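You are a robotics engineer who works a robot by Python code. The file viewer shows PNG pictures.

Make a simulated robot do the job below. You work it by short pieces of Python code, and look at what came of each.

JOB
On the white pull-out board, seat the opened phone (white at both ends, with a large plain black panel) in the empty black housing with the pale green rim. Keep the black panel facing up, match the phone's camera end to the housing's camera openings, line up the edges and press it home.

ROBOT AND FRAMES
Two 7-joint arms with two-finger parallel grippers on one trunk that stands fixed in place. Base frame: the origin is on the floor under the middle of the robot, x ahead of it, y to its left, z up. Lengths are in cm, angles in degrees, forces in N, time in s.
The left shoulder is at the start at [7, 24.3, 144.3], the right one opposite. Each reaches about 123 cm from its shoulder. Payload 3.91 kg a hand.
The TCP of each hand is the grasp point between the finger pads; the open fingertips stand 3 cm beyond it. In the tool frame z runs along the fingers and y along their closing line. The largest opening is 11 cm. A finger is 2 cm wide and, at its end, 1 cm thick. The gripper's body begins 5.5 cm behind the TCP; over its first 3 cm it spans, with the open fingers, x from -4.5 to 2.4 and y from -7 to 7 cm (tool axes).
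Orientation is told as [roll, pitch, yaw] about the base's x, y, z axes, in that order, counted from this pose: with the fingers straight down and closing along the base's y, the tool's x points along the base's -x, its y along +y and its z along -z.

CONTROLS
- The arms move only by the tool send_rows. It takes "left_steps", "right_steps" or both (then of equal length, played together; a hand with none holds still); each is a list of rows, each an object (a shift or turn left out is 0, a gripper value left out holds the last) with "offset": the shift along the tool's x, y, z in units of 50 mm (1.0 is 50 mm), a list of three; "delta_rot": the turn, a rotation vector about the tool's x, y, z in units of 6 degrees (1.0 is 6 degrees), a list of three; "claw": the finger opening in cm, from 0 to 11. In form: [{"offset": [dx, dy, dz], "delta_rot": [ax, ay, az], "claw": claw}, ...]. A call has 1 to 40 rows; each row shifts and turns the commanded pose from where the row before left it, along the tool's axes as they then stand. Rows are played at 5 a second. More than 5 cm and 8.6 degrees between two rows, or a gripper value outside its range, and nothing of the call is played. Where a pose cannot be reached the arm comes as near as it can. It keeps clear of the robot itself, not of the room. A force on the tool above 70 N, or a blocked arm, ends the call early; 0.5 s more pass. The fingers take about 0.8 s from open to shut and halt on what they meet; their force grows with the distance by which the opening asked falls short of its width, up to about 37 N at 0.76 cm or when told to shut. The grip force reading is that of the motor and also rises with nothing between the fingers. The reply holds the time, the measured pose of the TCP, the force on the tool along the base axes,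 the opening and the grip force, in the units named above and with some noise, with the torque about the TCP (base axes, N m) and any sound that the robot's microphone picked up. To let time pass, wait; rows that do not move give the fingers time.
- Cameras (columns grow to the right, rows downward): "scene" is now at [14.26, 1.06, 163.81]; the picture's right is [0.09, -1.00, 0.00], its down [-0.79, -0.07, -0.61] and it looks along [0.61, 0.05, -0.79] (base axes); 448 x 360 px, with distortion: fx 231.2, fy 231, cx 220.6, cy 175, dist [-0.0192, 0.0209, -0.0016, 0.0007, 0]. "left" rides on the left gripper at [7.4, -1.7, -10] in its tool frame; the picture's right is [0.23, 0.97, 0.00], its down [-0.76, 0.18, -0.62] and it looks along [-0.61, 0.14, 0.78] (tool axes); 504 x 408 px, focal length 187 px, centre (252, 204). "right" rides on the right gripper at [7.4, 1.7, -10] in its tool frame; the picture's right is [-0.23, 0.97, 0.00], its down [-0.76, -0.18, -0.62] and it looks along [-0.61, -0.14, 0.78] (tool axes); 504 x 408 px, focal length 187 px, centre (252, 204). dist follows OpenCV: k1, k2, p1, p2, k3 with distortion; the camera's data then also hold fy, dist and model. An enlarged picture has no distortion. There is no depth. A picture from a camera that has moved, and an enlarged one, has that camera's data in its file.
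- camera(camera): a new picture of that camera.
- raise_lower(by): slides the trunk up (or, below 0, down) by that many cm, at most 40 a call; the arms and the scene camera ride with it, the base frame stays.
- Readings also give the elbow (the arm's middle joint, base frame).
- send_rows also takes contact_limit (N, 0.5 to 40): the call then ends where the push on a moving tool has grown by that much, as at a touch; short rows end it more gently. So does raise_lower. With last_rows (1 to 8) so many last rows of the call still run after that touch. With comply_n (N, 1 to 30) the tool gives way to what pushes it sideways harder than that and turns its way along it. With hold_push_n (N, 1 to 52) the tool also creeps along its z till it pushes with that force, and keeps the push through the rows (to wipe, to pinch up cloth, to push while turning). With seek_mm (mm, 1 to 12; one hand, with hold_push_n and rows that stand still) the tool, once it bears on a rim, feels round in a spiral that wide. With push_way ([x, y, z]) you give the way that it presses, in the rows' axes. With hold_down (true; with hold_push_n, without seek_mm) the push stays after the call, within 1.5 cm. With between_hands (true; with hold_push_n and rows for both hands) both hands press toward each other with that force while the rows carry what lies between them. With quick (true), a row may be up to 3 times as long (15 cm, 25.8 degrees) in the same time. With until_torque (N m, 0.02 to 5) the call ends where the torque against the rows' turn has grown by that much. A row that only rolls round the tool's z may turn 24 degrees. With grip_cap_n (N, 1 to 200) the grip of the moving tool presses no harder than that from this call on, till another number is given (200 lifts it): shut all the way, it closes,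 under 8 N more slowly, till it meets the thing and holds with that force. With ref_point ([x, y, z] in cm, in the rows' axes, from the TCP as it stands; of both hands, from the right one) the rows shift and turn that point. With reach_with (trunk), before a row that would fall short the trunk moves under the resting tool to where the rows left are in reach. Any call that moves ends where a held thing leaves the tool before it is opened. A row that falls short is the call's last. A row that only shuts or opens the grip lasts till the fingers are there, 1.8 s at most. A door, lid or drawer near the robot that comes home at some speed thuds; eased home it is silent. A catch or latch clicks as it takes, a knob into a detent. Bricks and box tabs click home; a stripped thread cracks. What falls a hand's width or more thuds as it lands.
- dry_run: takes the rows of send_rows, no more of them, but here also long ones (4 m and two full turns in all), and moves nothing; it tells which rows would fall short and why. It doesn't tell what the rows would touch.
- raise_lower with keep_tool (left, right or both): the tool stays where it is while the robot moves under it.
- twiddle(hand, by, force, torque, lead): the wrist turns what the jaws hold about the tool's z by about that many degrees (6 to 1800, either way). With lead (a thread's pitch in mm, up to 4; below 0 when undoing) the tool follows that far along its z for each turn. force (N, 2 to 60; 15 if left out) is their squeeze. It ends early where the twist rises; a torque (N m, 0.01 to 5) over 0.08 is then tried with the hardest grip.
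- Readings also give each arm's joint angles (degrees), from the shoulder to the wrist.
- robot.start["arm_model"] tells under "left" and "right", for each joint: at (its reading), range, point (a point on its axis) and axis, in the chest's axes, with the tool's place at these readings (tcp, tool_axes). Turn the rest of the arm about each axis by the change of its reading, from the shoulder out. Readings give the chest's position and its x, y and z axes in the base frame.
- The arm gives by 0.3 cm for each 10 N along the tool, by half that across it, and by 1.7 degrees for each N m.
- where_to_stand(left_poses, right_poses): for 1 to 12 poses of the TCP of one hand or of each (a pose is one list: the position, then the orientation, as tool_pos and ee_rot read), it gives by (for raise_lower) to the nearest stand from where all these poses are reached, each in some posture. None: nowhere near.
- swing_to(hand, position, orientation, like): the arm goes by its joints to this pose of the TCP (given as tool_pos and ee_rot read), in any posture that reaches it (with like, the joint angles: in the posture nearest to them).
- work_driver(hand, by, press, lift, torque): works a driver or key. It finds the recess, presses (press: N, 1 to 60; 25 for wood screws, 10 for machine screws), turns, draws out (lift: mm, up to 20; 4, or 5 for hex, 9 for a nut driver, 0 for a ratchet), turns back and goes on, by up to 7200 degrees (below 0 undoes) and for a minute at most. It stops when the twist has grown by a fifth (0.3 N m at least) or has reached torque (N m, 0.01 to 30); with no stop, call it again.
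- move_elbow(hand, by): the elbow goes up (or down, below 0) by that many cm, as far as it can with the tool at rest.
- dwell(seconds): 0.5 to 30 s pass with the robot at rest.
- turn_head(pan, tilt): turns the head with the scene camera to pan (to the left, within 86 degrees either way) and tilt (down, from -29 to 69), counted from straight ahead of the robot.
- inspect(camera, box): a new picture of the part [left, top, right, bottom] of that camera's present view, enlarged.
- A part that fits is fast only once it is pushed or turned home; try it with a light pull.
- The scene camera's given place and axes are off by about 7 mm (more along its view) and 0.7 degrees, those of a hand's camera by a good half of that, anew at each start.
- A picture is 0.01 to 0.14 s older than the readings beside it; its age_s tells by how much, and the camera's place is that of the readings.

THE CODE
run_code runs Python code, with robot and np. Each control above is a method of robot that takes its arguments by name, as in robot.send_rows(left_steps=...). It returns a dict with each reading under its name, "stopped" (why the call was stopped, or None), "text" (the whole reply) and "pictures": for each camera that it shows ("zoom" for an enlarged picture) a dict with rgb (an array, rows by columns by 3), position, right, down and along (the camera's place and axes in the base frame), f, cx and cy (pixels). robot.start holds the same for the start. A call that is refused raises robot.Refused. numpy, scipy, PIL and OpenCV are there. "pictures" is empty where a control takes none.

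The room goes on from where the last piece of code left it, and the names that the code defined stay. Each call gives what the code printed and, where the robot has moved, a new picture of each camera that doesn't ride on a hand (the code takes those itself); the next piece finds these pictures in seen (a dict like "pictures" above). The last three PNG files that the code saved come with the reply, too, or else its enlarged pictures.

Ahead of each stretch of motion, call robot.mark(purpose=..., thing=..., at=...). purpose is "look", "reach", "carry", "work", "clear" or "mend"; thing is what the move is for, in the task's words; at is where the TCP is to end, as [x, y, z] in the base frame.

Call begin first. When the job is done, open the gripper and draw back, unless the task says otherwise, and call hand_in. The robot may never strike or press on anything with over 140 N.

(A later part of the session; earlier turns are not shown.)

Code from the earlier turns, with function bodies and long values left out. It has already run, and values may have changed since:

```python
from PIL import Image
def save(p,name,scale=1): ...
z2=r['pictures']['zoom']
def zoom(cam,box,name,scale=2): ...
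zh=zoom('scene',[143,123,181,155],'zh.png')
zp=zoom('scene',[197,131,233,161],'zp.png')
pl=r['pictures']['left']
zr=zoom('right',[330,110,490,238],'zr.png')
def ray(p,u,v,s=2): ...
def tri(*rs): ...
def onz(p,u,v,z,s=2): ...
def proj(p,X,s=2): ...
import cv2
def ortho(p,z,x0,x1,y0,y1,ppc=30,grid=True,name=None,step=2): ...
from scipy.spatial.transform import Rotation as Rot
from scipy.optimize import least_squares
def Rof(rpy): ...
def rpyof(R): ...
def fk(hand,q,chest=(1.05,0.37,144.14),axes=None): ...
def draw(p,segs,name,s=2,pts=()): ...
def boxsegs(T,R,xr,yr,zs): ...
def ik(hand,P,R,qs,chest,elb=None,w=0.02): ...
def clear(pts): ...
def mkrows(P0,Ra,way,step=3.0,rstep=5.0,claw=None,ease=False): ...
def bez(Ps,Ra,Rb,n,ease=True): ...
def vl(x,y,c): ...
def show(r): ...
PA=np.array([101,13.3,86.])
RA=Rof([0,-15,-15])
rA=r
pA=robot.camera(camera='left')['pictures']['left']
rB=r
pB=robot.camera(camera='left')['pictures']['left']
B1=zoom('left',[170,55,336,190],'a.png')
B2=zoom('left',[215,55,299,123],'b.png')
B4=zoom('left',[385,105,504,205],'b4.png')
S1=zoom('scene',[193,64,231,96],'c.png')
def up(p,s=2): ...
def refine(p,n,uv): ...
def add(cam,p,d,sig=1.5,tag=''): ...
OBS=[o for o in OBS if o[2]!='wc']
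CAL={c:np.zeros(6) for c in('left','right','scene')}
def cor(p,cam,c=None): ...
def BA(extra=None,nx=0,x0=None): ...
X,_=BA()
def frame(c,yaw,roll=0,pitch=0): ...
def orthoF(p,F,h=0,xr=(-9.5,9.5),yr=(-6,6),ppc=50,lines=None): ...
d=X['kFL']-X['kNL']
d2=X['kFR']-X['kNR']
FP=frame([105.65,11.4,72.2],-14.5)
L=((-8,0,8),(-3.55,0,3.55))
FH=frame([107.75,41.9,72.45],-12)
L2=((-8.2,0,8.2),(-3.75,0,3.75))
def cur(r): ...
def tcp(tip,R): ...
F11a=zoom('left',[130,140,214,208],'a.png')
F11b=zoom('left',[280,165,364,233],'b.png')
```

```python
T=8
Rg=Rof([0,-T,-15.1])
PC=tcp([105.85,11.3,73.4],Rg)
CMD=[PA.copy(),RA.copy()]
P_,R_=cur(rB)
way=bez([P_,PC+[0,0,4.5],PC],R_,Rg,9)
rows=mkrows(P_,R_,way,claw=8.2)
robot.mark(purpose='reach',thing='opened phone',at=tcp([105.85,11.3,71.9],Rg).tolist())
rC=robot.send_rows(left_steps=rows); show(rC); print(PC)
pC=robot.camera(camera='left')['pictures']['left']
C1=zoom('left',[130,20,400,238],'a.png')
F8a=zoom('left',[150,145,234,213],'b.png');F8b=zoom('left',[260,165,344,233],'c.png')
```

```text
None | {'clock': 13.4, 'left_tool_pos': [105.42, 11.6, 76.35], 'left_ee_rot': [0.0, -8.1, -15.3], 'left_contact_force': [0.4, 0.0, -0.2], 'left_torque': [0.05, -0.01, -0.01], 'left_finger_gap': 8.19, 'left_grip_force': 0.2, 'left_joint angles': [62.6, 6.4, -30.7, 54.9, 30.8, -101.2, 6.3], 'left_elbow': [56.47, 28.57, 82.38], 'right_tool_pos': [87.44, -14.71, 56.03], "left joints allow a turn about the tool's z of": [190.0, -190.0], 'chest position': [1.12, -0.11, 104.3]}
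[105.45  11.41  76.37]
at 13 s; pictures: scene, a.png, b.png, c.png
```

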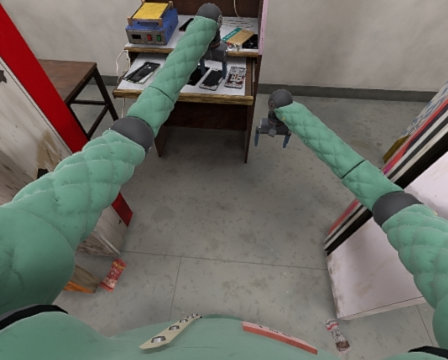

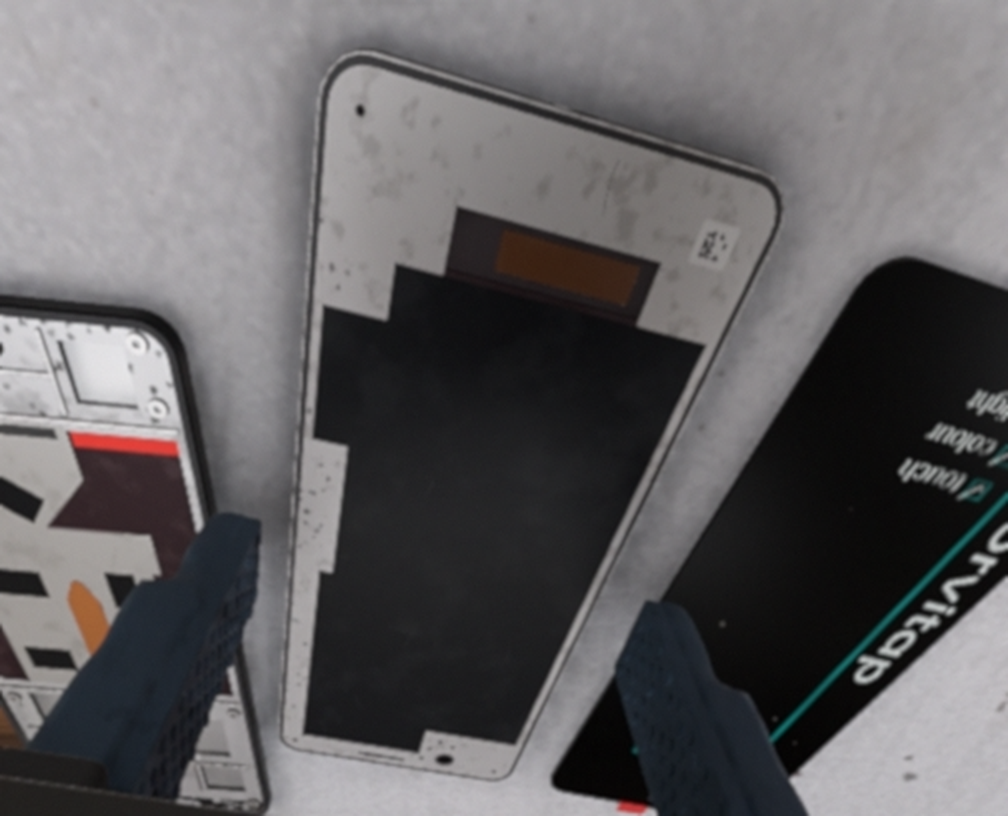

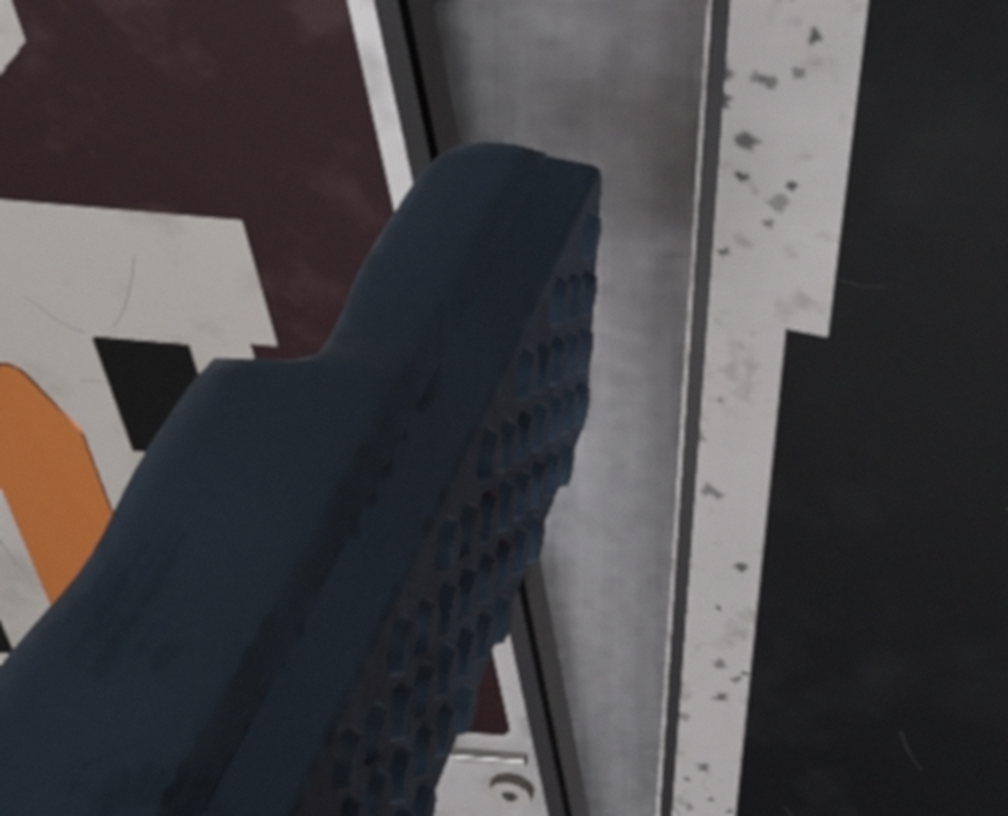

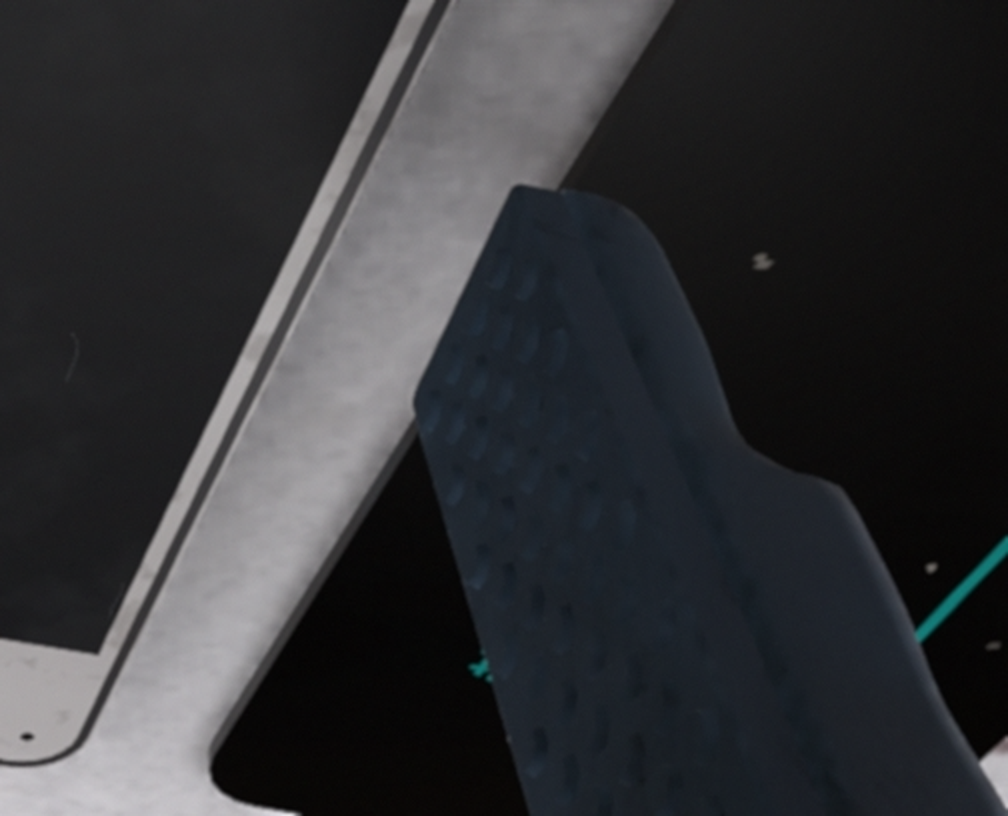

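```python
def intool(p,r):
    P,R=cur(r); q=dict(p); q['position']=R.T@(np.array(p['position'])-P)
    for k in('right','down','along'): q[k]=R.T@np.array(p[k])
    return q
qs=[intool(p,r_) for p,r_ in((pl,robot.start),(pA,rA),(pB,rB),(pC,rC))]
np.set_printoptions(precision=3)
for q in qs: print(q['position'],q['right'],q['down'],q['along'])
print([p['position'] for p in (pC,C1,F8a,F8b)],[p['along'] for p in (pC,C1,F8a,F8b)])
NOM={k:np.mean([q[k] for q in qs],0) for k in('position','right','down','along')}
def toolpic(p): q=dict(p);q.update(NOM);return q
FO=[(F11a,10.97,1,-1,(613,180)),(F11a,10.97,-1,-1,(615,445)),(F11b,10.97,1,1,(463,222)),(F11b,10.97,-1,1,(348,434)),
    (F8a,8.19,1,-1,(602,167)),(F8a,8.19,-1,-1,(587,422)),(F8b,8.19,1,1,(514,183)),(F8b,8.19,-1,1,(412,402))]
def extra(C,X,y):
    e=[[(y[1]-3)/0.04,y[2]/0.03]]
    for p,g,sx,sy,uv in FO: e.append((proj(cor(toolpic(p),'left',C[0]),[sx*y[0],sy*(g/2+y[2]),y[1]])-uv)/2.5)
    return np.concatenate(e)
add('left',C1,dict(s1=(360,110),cam=(444,759),kNL=(704,346),kNR=(324,305),kN2=(396,263),kFL=(515,744),kFR=(305,734),kN3=(348,446),fNL=(659,263),fNR=(458,206),d1=(722,624)),1,'C1')
X,y=BA(extra,x0=[0.85,3,0]);print(y, extra(np.array([CAL['left']]),X,y))
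SH=zoom('scene',[122,58,164,90],'c.png')
FP=frame([105.68,11.35,72.2],-15.15)
Image.fromarray(np.hstack([orthoF(cor(B1,'left'),FP,lines=L),orthoF(cor(C1,'left'),FP,lines=L)])).save('a.png')
```

```text
[  7.45   -1.514 -10.004] [ 0.223  0.975 -0.001] [-0.761  0.174 -0.624] [-0.609  0.14   0.781]
[  7.555  -1.755 -10.113] [ 0.23   0.973 -0.001] [-0.761  0.179 -0.623] [-0.606  0.144  0.782]
[  7.553  -1.765 -10.112] [ 0.23   0.973 -0.001] [-0.761  0.179 -0.623] [-0.606  0.144  0.782]
[  7.399  -1.792 -10.093] [ 0.227  0.974 -0.   ] [-0.762  0.178 -0.622] [-0.606  0.141  0.783]
[array([96.51, 12.18, 85.3 ]), array([96.51, 12.18, 85.3 ]), array([96.51, 12.18, 85.3 ]), array([96.51, 12.18, 85.3 ])] [array([ 0.722, -0.051, -0.69 ]), array([ 0.722, -0.051, -0.69 ]), array([ 0.722, -0.051, -0.69 ]), array([ 0.722, -0.051, -0.69 ])]
rms 0.5807085836513077 {'left': array([-0.071, -0.405, -0.115, -0.682,  0.377,  0.121]), 'right': array([-0.209,  0.031, -0.107, -0.091,  0.065,  0.204]), 'scene': array([ 0.241, -0.371, -0.51 ,  0.095,  0.171, -0.387])} sd [0.019 0.025 0.08  0.075 0.064 0.065]
blue [104.646  32.082  71.697] [0.131 0.12  0.176]
cam [113.034  10.83   72.28 ] [0.125 0.026 0.118]
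d1 [108.075  18.033  71.771] [0.078 0.03  0.098]
d2 [108.486  17.094  71.815] [0.081 0.028 0.101]
fNL [99.84  14.973 72.184] [0.054 0.017 0.092]
fNR [98.956 11.683 72.199] [0.051 0.016 0.09 ]
kFL [112.35   12.985  72.248] [0.107 0.04  0.111]
kFR [111.858   6.704  72.259] [0.094 0.03  0.101]
kN2 [99.717 10.65  72.199] [0.053 0.016 0.091]
kN3 [102.886   9.391  72.208] [0.059 0.018 0.092]
kNL [101.172  15.993  72.178] [0.058 0.02  0.095]
kNR [100.309   9.355  72.211] [0.054 0.019 0.091]
paper [120.857  13.253  75.659] [0.568 0.077 0.416]
s1 [97.751 10.339 72.212] [0.049 0.018 0.087]
sim [111.986  29.649  71.677] [0.149 0.121 0.161]
yel [111.046  35.808  71.754] [0.179 0.143 0.194]
res B1 kFL [-2.906  0.346]
[0.953 3.005 0.004] [ 0.124  0.133 -0.074  0.04  -0.474 -0.712  0.297 -0.033 -0.128  0.184  0.634  0.352 -0.138  0.653  0.267 -0.092 -0.528 -0.459]
at 13 s; pictures: c.png, a.png
```

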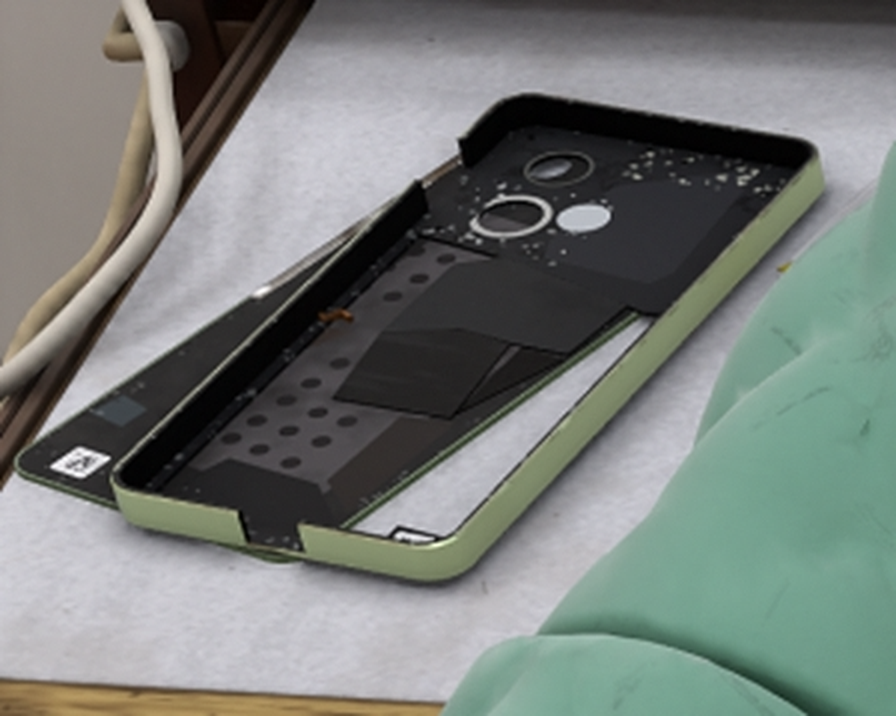

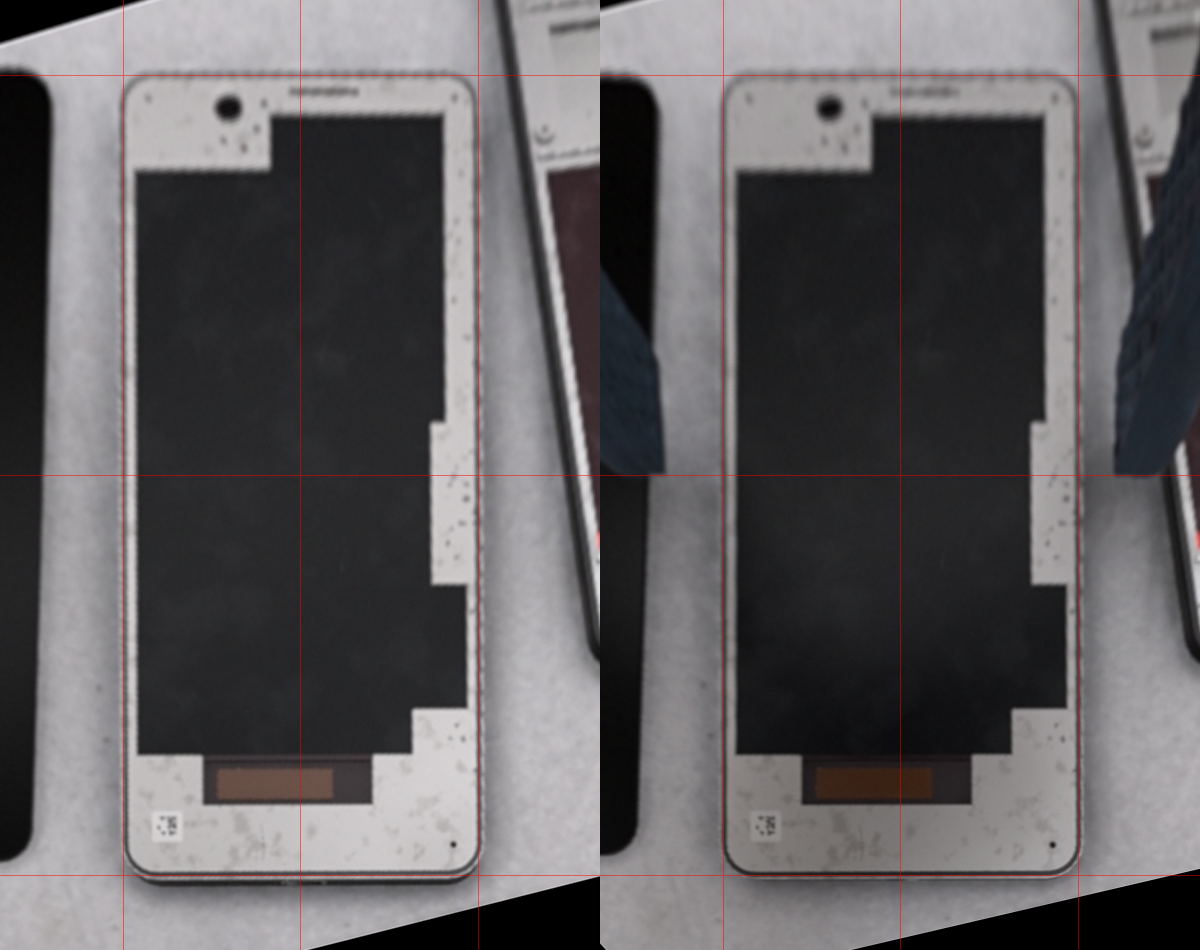

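```python
def orth(M): U,_,Vt=np.linalg.svd(M); return U@Vt
def camtool(p):
    Mw=orth(np.array([p['right'],p['down'],p['along']]).T); Mt=orth(np.array([NOM['right'],NOM['down'],NOM['along']]).T)
    R=Mw@Mt.T; return np.array(p['position'])-R@NOM['position'],R
for p,r_ in((pl,robot.start),(pB,rB),(pC,rC)):
    P,R=camtool(p); print(P,rpyof(R),r_['left_tool_pos'],r_['left_ee_rot'])
FP=frame([105.66,11.33,72.21],-15.05)
P,R=camtool(pC)
for sx in (1,-1):
    for sy in (1,-1): print(sx,sy,FP[1].T@(P+R@[sx*.95,sy*4.095,3]-FP[0]))
def rr(l,w,r,n=8):
    o=[]
    for k,(sx,sy) in enumerate([(1,1),(-1,1),(-1,-1),(1,-1)]):
        for a in np.linspace(k*90,k*90+90,n): o.append([sx*(l/2-r)+r*np.cos(np.radians(a)),sy*(w/2-r)+r*np.sin(np.radians(a)),0])
    return np.array(o+o[:1])
def outl(F,l,w,r,h=0): return (rr(l,w,r)+[0,0,h])@F[1].T+F[0]
draw(cor(S1,'scene'),[(outl(FP,16.14,7.16,.75),(255,0,0)),(outl(FP,16.14,7.16,.75,-.6),(0,255,0))],'a.png',s=3)
FH=frame([107.77,41.85,72.5],-12.6)
draw(cor(SH,'scene'),[(outl(FH,16.5,7.55,.9),(255,0,0)),(outl(FH,16.5,7.55,.9,-.75),(0,0,255))],'b.png',s=3)
C2=zoom('left',[200,25,350,146],'c.png')
```

```text
[49.98  40.205 92.435] [-0.075  0.019 -0.141] [49.92, 40.04, 92.5] [-0.1, 0.1, 0.1]
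[100.987  13.311  86.041] [ -0.031 -14.885 -14.762] [101.07, 13.33, 86.03] [0.0, -14.9, -14.9]
[105.47   11.486  76.364] [ -0.04   -8.032 -15.33 ] [105.42, 11.6, 76.35] [0.0, -8.1, -15.3]
1 1 [-0.725  4.197  1.047]
1 -1 [-0.766 -3.993  1.053]
-1 1 [1.156 4.188 1.313]
-1 -1 [ 1.115 -4.002  1.319]
at 13 s; pictures: a.png, b.png, c.png
```

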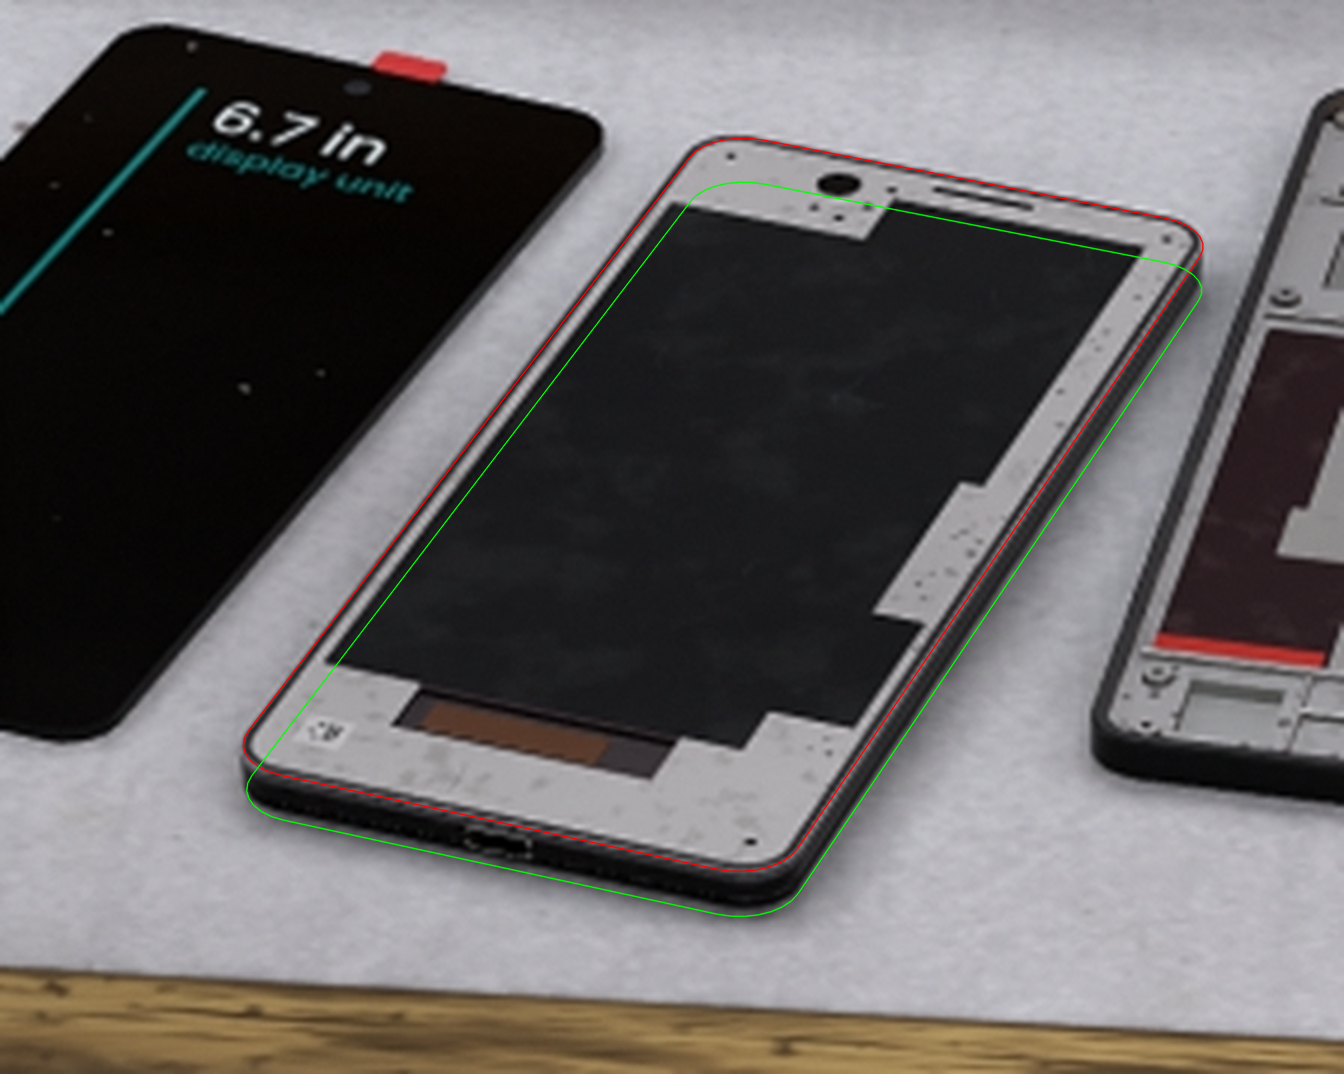

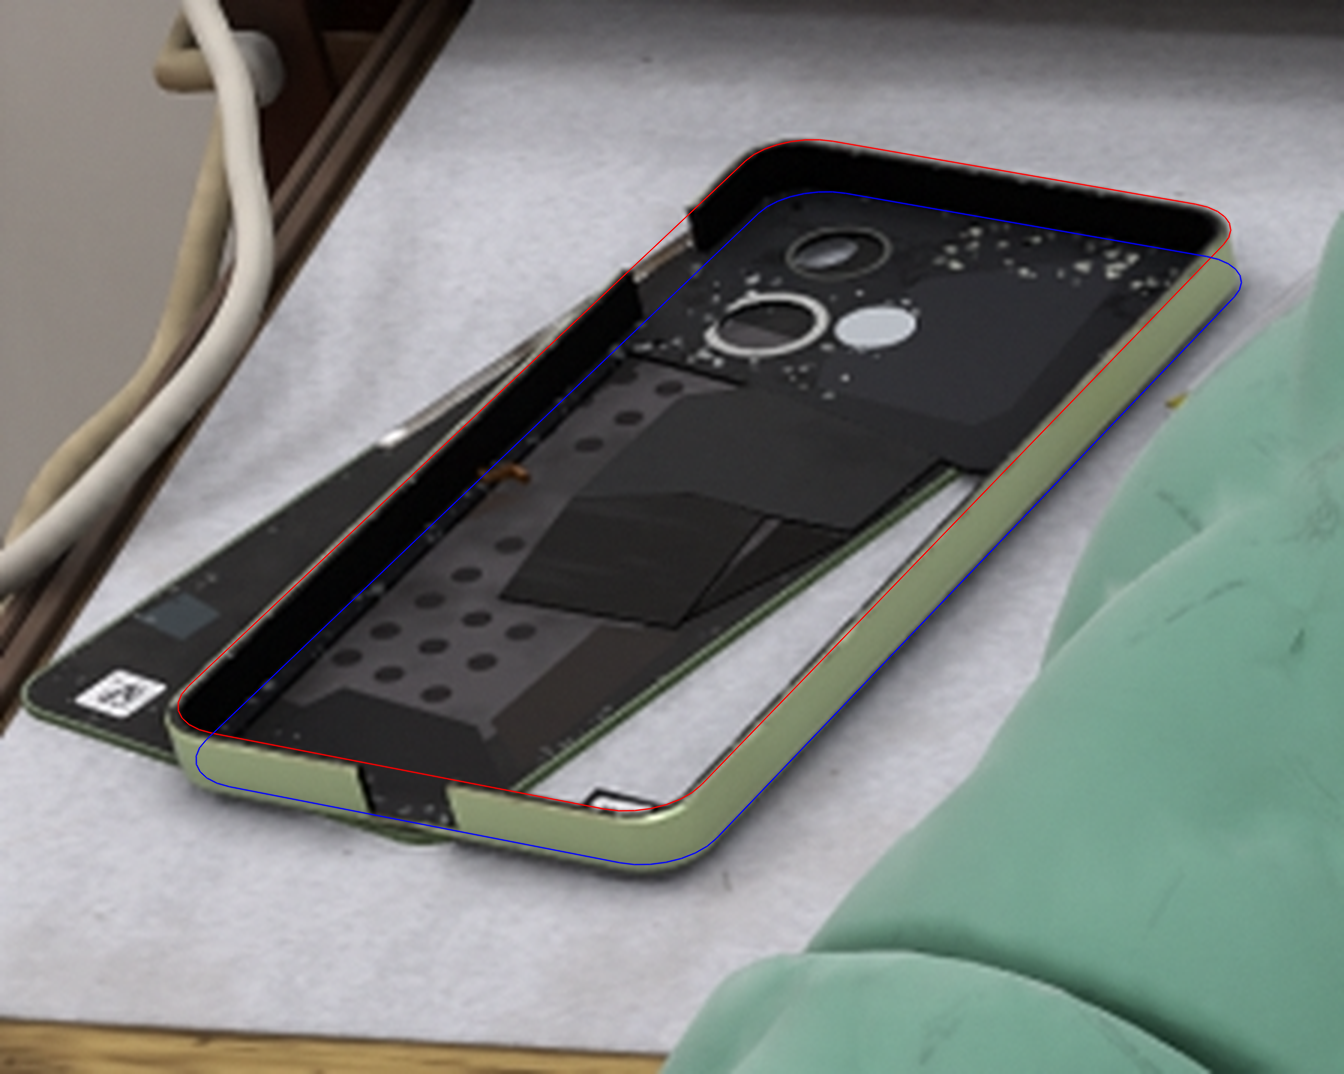

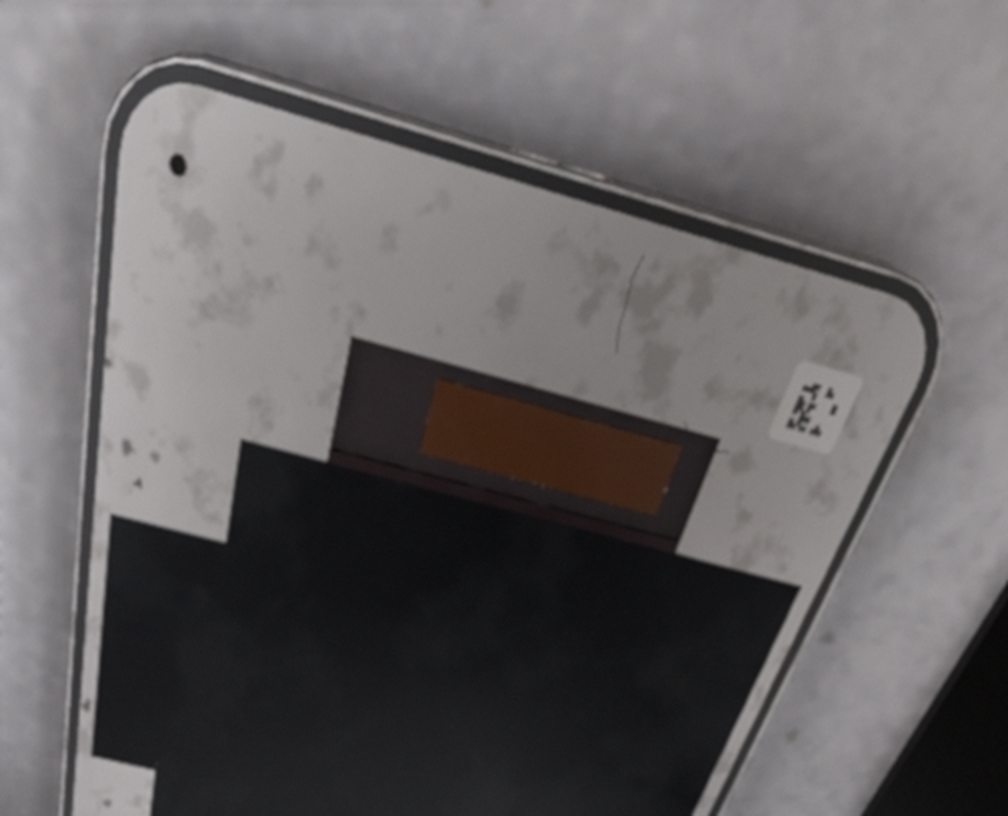

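```python
T=6
Rg=Rof([0,-T,-15.05])
tip=FP[0]+FP[1]@[0.1,0,-0.35+0.95*np.sin(np.radians(T))]
PG=tcp(tip,Rg)
P_,R_=camtool(pC)
rows=mkrows(P_,R_,bez([P_,PG],R_,Rg,4))
robot.mark(purpose='reach',thing='opened phone',at=PG.tolist())
rD=robot.send_rows(left_steps=rows,contact_limit=5); show(rD)
pD=robot.camera(camera='left')['pictures']['left']
P,R=camtool(pD);print(PG,P,rpyof(R))
for sx in (1,-1):
    for sy in (1,-1): print(sx,sy,FP[1].T@(P+R@[sx*.95,sy*4.095,3]-FP[0]))
D1=zoom('left',[130,10,410,236],'a.png')
PH={n:FP[1].T@(X[n]-FP[0]) for n in X if n[0] in 'kf' or n in('s1','cam')}
def track(p,F0,names=None,verbose=True):
    q=cor(p,'left');obs=[]
    g=cv2.cvtColor(up(p),cv2.COLOR_RGB2GRAY).astype('float32')
    for n in PH:
        if n[0] not in 'kf': continue
        uv=proj(q,F0[0]+F0[1]@PH[n])
        if not(12<uv[0]<995 and 12<uv[1]<803): continue
        c=cv2.cornerSubPix(g,np.array([[uv]],'float32'),(14,14),(2,2),(3,40,0.01))
        c=cv2.cornerSubPix(g,c,(8,8),(2,2),(3,40,0.01))[0,0];obs.append((n,c))
    def FF(x): return F0[0]+x[:3],F0[1]@Rot.from_rotvec(np.radians(x[3:])).as_matrix()
    def f(x):
        c,R=FF(x); return np.concatenate([proj(q,c+R@PH[n])-uv for n,uv in obs])
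    s=least_squares(f,np.zeros(6),loss='soft_l1',f_scale=.7);F=FF(s.x)
    if verbose: print('phone',F[0],Rot.from_matrix(F[1]).as_euler('xyz',degrees=True),'res',np.round(s.fun,1))
    return F
for p in (B1,C1,D1): track(p,FP)
```

```text
None | {'clock': 14.5, 'left_tool_pos': [105.41, 11.24, 75.05], 'left_ee_rot': [0.0, -6.0, -14.8], 'left_contact_force': [0.2, 0.8, 0.7], 'left_torque': [-0.01, 0.02, 0.0], 'left_finger_gap': 8.18, 'left_grip_force': 0.0, 'left_joint angles': [62.9, 5.7, -31.0, 52.6, 30.6, -101.5, 6.4], 'left_elbow': [56.4, 27.9, 82.41], 'right_tool_pos': [87.44, -14.7, 56.04], "left joints allow a turn about the tool's z of": [190.0, -190.0], 'chest position': [1.11, -0.12, 104.31]}
[105.454  11.385  74.943] [105.404  11.291  75.075] [ -0.069  -6.196 -14.716]
1 1 [-0.881  3.984 -0.225]
1 -1 [-0.834 -4.206 -0.216]
-1 1 [ 1.008  3.995 -0.02 ]
-1 -1 [ 1.055 -4.195 -0.01 ]
phone [105.517  11.382  72.461] [ -0.06    0.992 -14.922] res [ 4.1  0.4 -0.1 -0.2 -0.6  0.3  0.7 -0.4 -0.9  0.2 -0.7  1.3 -0.4 -2.   4.  -0.4]
phone [105.593  11.354  72.353] [  0.266   1.084 -15.02 ] res [ 4.4  0.4  0.1 -0.8 -1.3  0.8  0.7 -0.9 -0.6 -0.2 -0.4  1.3 -1.6 -1.7  6.6  0.7]
phone [105.548  11.333  72.336] [  0.492   0.798 -14.889] res [ 4.5  0.7  0.1 -0.9 -0.8  0.6  0.8 -0.5 -0.9 -0.1 -0.6  0.5 -1.5 -2.   7.8  0.6]
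at 15 s; pictures: scene, a.png
```

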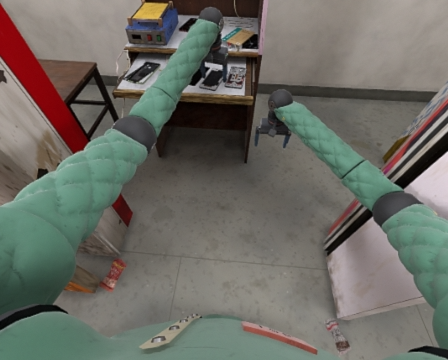

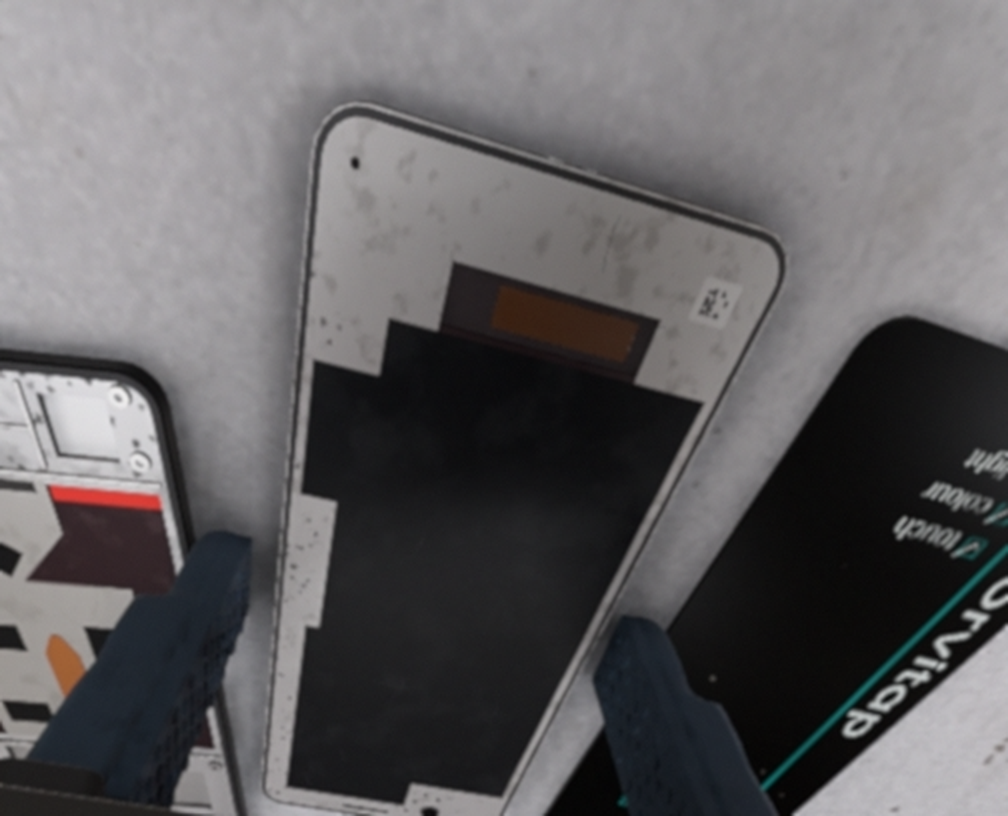

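```python
from scipy.ndimage import map_coordinates,gaussian_filter1d
def gray(p): return np.asarray(p['rgb']).astype(float).mean(2)
def edges(q,Pw,Nw,sign,rng=5,g=None,thr=3):
    # finds the strongest step (sign: +1 brighter along N) near each projected point
    g=gray(q) if g is None else g
    uv=proj(q,Pw,1); Tw=np.cross([0,0,1.],Nw); t=proj(q,Pw+.02*Tw,1)-uv; t/=np.linalg.norm(t,axis=1)[:,None]
    n=np.stack([t[:,1],-t[:,0]],1); n*=np.sign(((proj(q,Pw+.02*Nw,1)-uv)*n).sum(1))[:,None]
    s=np.arange(-rng-2,rng+2.01,.1);out=np.full_like(uv,np.nan)
    for i in range(len(uv)):
        if not(rng+2<uv[i,0]<g.shape[1]-rng-3 and rng+2<uv[i,1]<g.shape[0]-rng-3): continue
        pr_=np.mean([map_coordinates(g,(uv[i]+k*t[i]+s[:,None]*n[i])[:,::-1].T,order=1) for k in(-2,-1,0,1,2)],0)
        d=gaussian_filter1d(pr_,6,order=1)*10*sign; d[:20]=0;d[-20:]=0;j=d.argmax()
        if d[j]>thr and 20<j<len(s)-21: out[i]=uv[i]+s[j]*n[i]
    return out,n
# black panel edges in the phone frame (x0,y0,x1,y1,outward normal)
SEG=[(-5.3,3.27,5.8,3.27,(0,1)),(6.08,3,6.08,.9,(1,0)),(7.2,.3,7.2,-2.6,(1,0)),(6.9,-2.88,1.4,-2.88,(0,-1)),(.8,-2.62,-1.9,-2.62,(0,-1)),(-2.5,-3.33,-4.4,-3.33,(0,-1)),(-4.68,-3.1,-4.68,-2.5,(-1,0)),(-5.58,3.05,-5.58,2.2,(-1,0)),(-5.58,-1.65,-5.58,-2.05,(-1,0)),(-2.19,-2.82,-2.19,-3.12,(1,0))]
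MP=[];MN=[]
for x0,y0,x1,y1,n in SEG:
    k=max(4,int(np.hypot(x1-x0,y1-y0)/(.5 if n[1] else .2)))
    for s in np.linspace(0,1,k): MP.append([x0+(x1-x0)*s,y0+(y1-y0)*s,0]);MN.append([*n,0])
MP=np.array(MP);MN=np.array(MN,float)
def toplane(q,uv,F,h=0,s=1):
    o,d=ray(q,*uv,s=s);o=F[1].T@(o-F[0]);d=F[1].T@d;return o+d*(h-o[2])/d[2]
q=cor(C1,'left');e,_=edges(q,MP@FP[1].T+FP[0],MN@FP[1].T,1)
ok=~np.isnan(e[:,0]);MP=np.array([toplane(q,u,FP) for u in e[ok]]);MN=MN[ok];print(ok.sum(),len(ok))
def eul(F): return Rot.from_matrix(F[1]).as_euler('xyz',degrees=True)
def track(ps,F0,cam='left',rngs=(9,4,2),tag=''):
    if isinstance(ps,dict): ps=[ps]
    qs=[cor(p,cam) for p in ps];F=F0
    for rng in rngs:
        E=[edges(q,MP@F[1].T+F[0],MN@F[1].T,1,rng,thr=8) for q in qs]
        def FF(x): return F[0]+x[:3],F[1]@Rot.from_rotvec(np.radians(x[3:])).as_matrix()
        def f(x):
            c,R=FF(x); r=np.concatenate([((proj(q,MP@R.T+c,1)-e)*n).sum(1) for q,(e,n) in zip(qs,E)]); return r[~np.isnan(r)]
        s=least_squares(f,np.zeros(6),loss='cauchy' if rng<5 else 'soft_l1',f_scale=.3);F=FF(s.x)
    print(tag,'phone',F[0],eul(F),'n',len(s.fun),'med',np.median(np.abs(s.fun)).round(2));return F
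for p in (B1,C1,D1): FD=track(p,FP)
for p in (S1,zp): track(p,FP,'scene')
for sx in (1,-1):
    for sy in (1,-1): print(sx,sy,FD[1].T@(P+R@[sx*.95,sy*4.095,3]-FD[0]))
S2=zoom('scene',[193,62,231,94],'c.png')
```

```text
82 82
 phone [105.674  11.325  72.19 ] [  0.08   -0.203 -14.893] n 82 med 0.09
 phone [105.66  11.33  72.21] [  0.     0.   -15.05] n 82 med 0.0
 phone [105.602  11.31   72.22 ] [ -0.078  -0.169 -14.968] n 82 med 0.0
 phone [105.082  11.273  72.552] [ -0.057  -0.059 -14.821] n 82 med 0.1
 phone [105.434  11.33   72.447] [ -0.057  -0.193 -14.827] n 82 med 0.1
1 1 [-0.825  4.02  -0.227]
1 -1 [-0.79  -4.17  -0.228]
-1 1 [ 1.064  4.028 -0.027]
-1 -1 [ 1.1   -4.162 -0.029]
at 15 s; pictures: c.png
```

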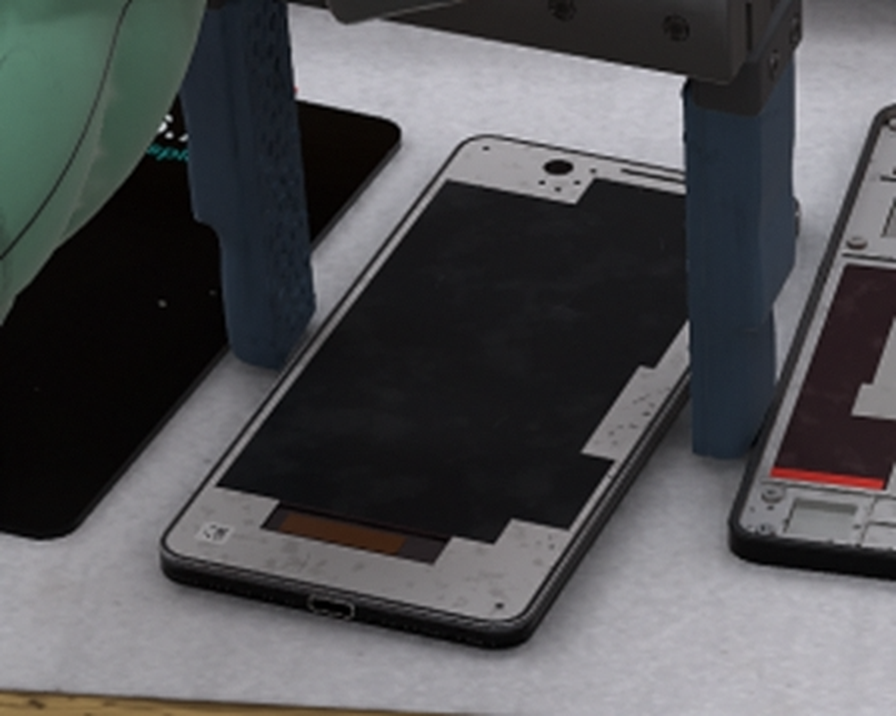

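```python
P_,R_=camtool(pD)
rows=mkrows(P_,R_,[(P_+FD[1]@[0,0.07,-0.12],R_)])+[{}]+[{'claw':0}]
robot.mark(purpose='reach',thing='opened phone',at=PG.tolist())
rE=robot.send_rows(left_steps=rows,grip_cap_n=14); print(rE['text'])
E1=zoom('left',[130,20,410,246],'a.png')
P,R=camtool(E1);print(P,rpyof(R))
FE=track(E1,FD)
for sx in (1,-1):
    for sy in (1,-1): print(sx,sy,FE[1].T@(P+R@[sx*.95,sy*rE['left_finger_gap']/2,3]-FE[0]))
S3=zoom('scene',[193,62,231,94],'c.png')
```

```text
clock: 16.9
left_tool_pos: [105.31, 11.32, 75.09]
left_ee_rot: [-0.1, -6.0, -14.8]
left_contact_force: [-0.7, 0.1, 4.2]
left_mean force: [-0.77, -0.54, 3.62]
left_torque: [0.0, -0.05, 0.0]
left_finger_gap: 7.17
left_grip_force: 11.4
left_joint angles: [63.0, 5.7, -31.0, 52.2, 30.7, -101.5, 6.2]
left_elbow: [56.49, 27.71, 82.79]
right_tool_pos: [87.43, -14.72, 56.03]
right_ee_rot: [0.0, 0.1, 0.1]
right_contact_force: [-0.3, -1.0, -0.7]
right_mean force: [0.17, 0.16, 0.0]
right_torque: [-0.01, 0.03, -0.02]
right_finger_gap: 10.99
right_grip_force: 0.0
right_joint angles: [47.4, 23.7, -50.6, 78.8, -131.9, 97.2, -141.6]
right_elbow: [45.9, -43.33, 72.06]
left joints allow a turn about the tool's z of: [190.0, -190.0]
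trunk travel left (down, up): [-48.8, 45.2]
chest position: [1.05, -0.12, 104.3]
chest axes: [[0.9999, 0.0, -0.0112], [0.0, 1.0, 0.001], [0.0112, -0.001, 0.9999]]
head pan, tilt: [5.0, 51.8]
[105.452  11.357  75.026] [  0.01   -5.85  -14.859]
 phone [105.627  11.303  72.173] [  0.077  -0.04  -15.054] n 82 med 0.02
1 1 [-0.834  3.59  -0.232]
1 -1 [-0.81  -3.58  -0.224]
-1 1 [ 1.056  3.597 -0.04 ]
-1 -1 [ 1.081 -3.573 -0.032]
at 17 s; pictures: scene, a.png, c.png
```

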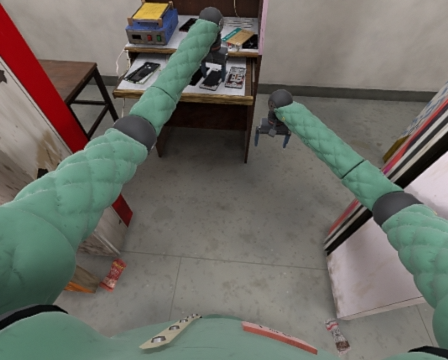

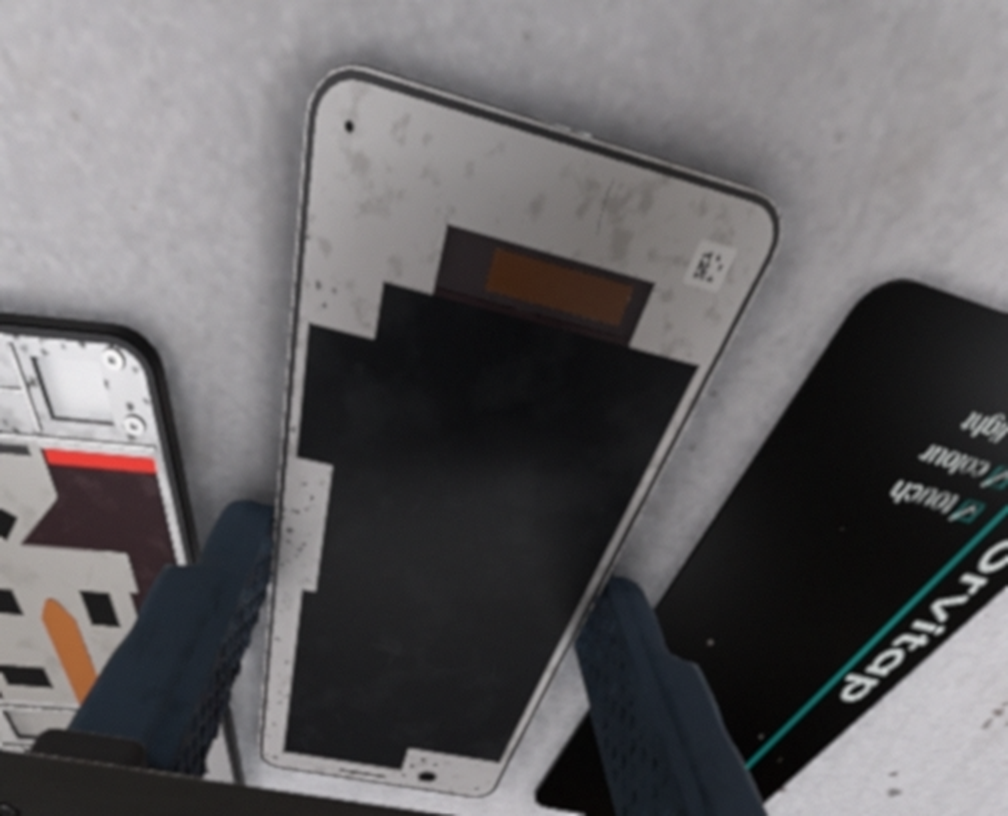

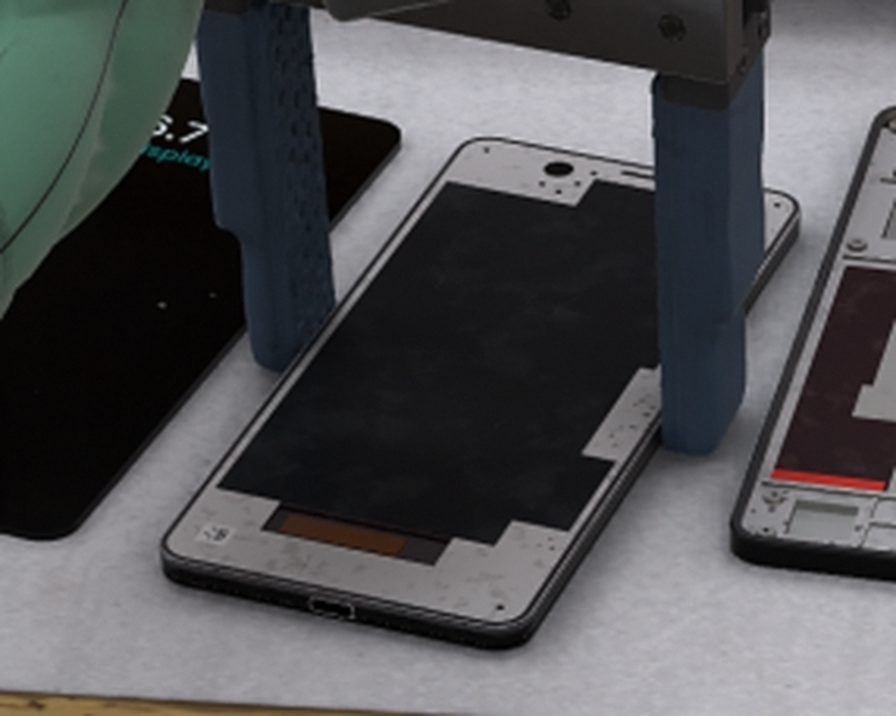

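```python
S4=zoom('scene',[215,76,227,86],'a.png')
Ea=zoom('left',[175,145,235,193],'b.png');Eb=zoom('left',[268,168,328,216],'c.png')
P,R=camtool(Ea);g=7.17
def fing(P,R,g): return [([P+R@[x,sy*g/2,z] for x,z in((.95,2),(.95,3),(-.95,3),(-.95,2))],(255,255,0)) for sy in(1,-1)]
for p,n in((Ea,'b.png'),(Eb,'c.png')):
    q=cor(p,'left');q['rgb']=(255*(np.asarray(p['rgb'])/255)**.6).astype('uint8')
    draw(q,fing(P,R,g)+[(outl(FE,16.14,7.16,.75),(255,0,0))],n)
```

```text
at 17 s; pictures: a.png, b.png, c.png
```

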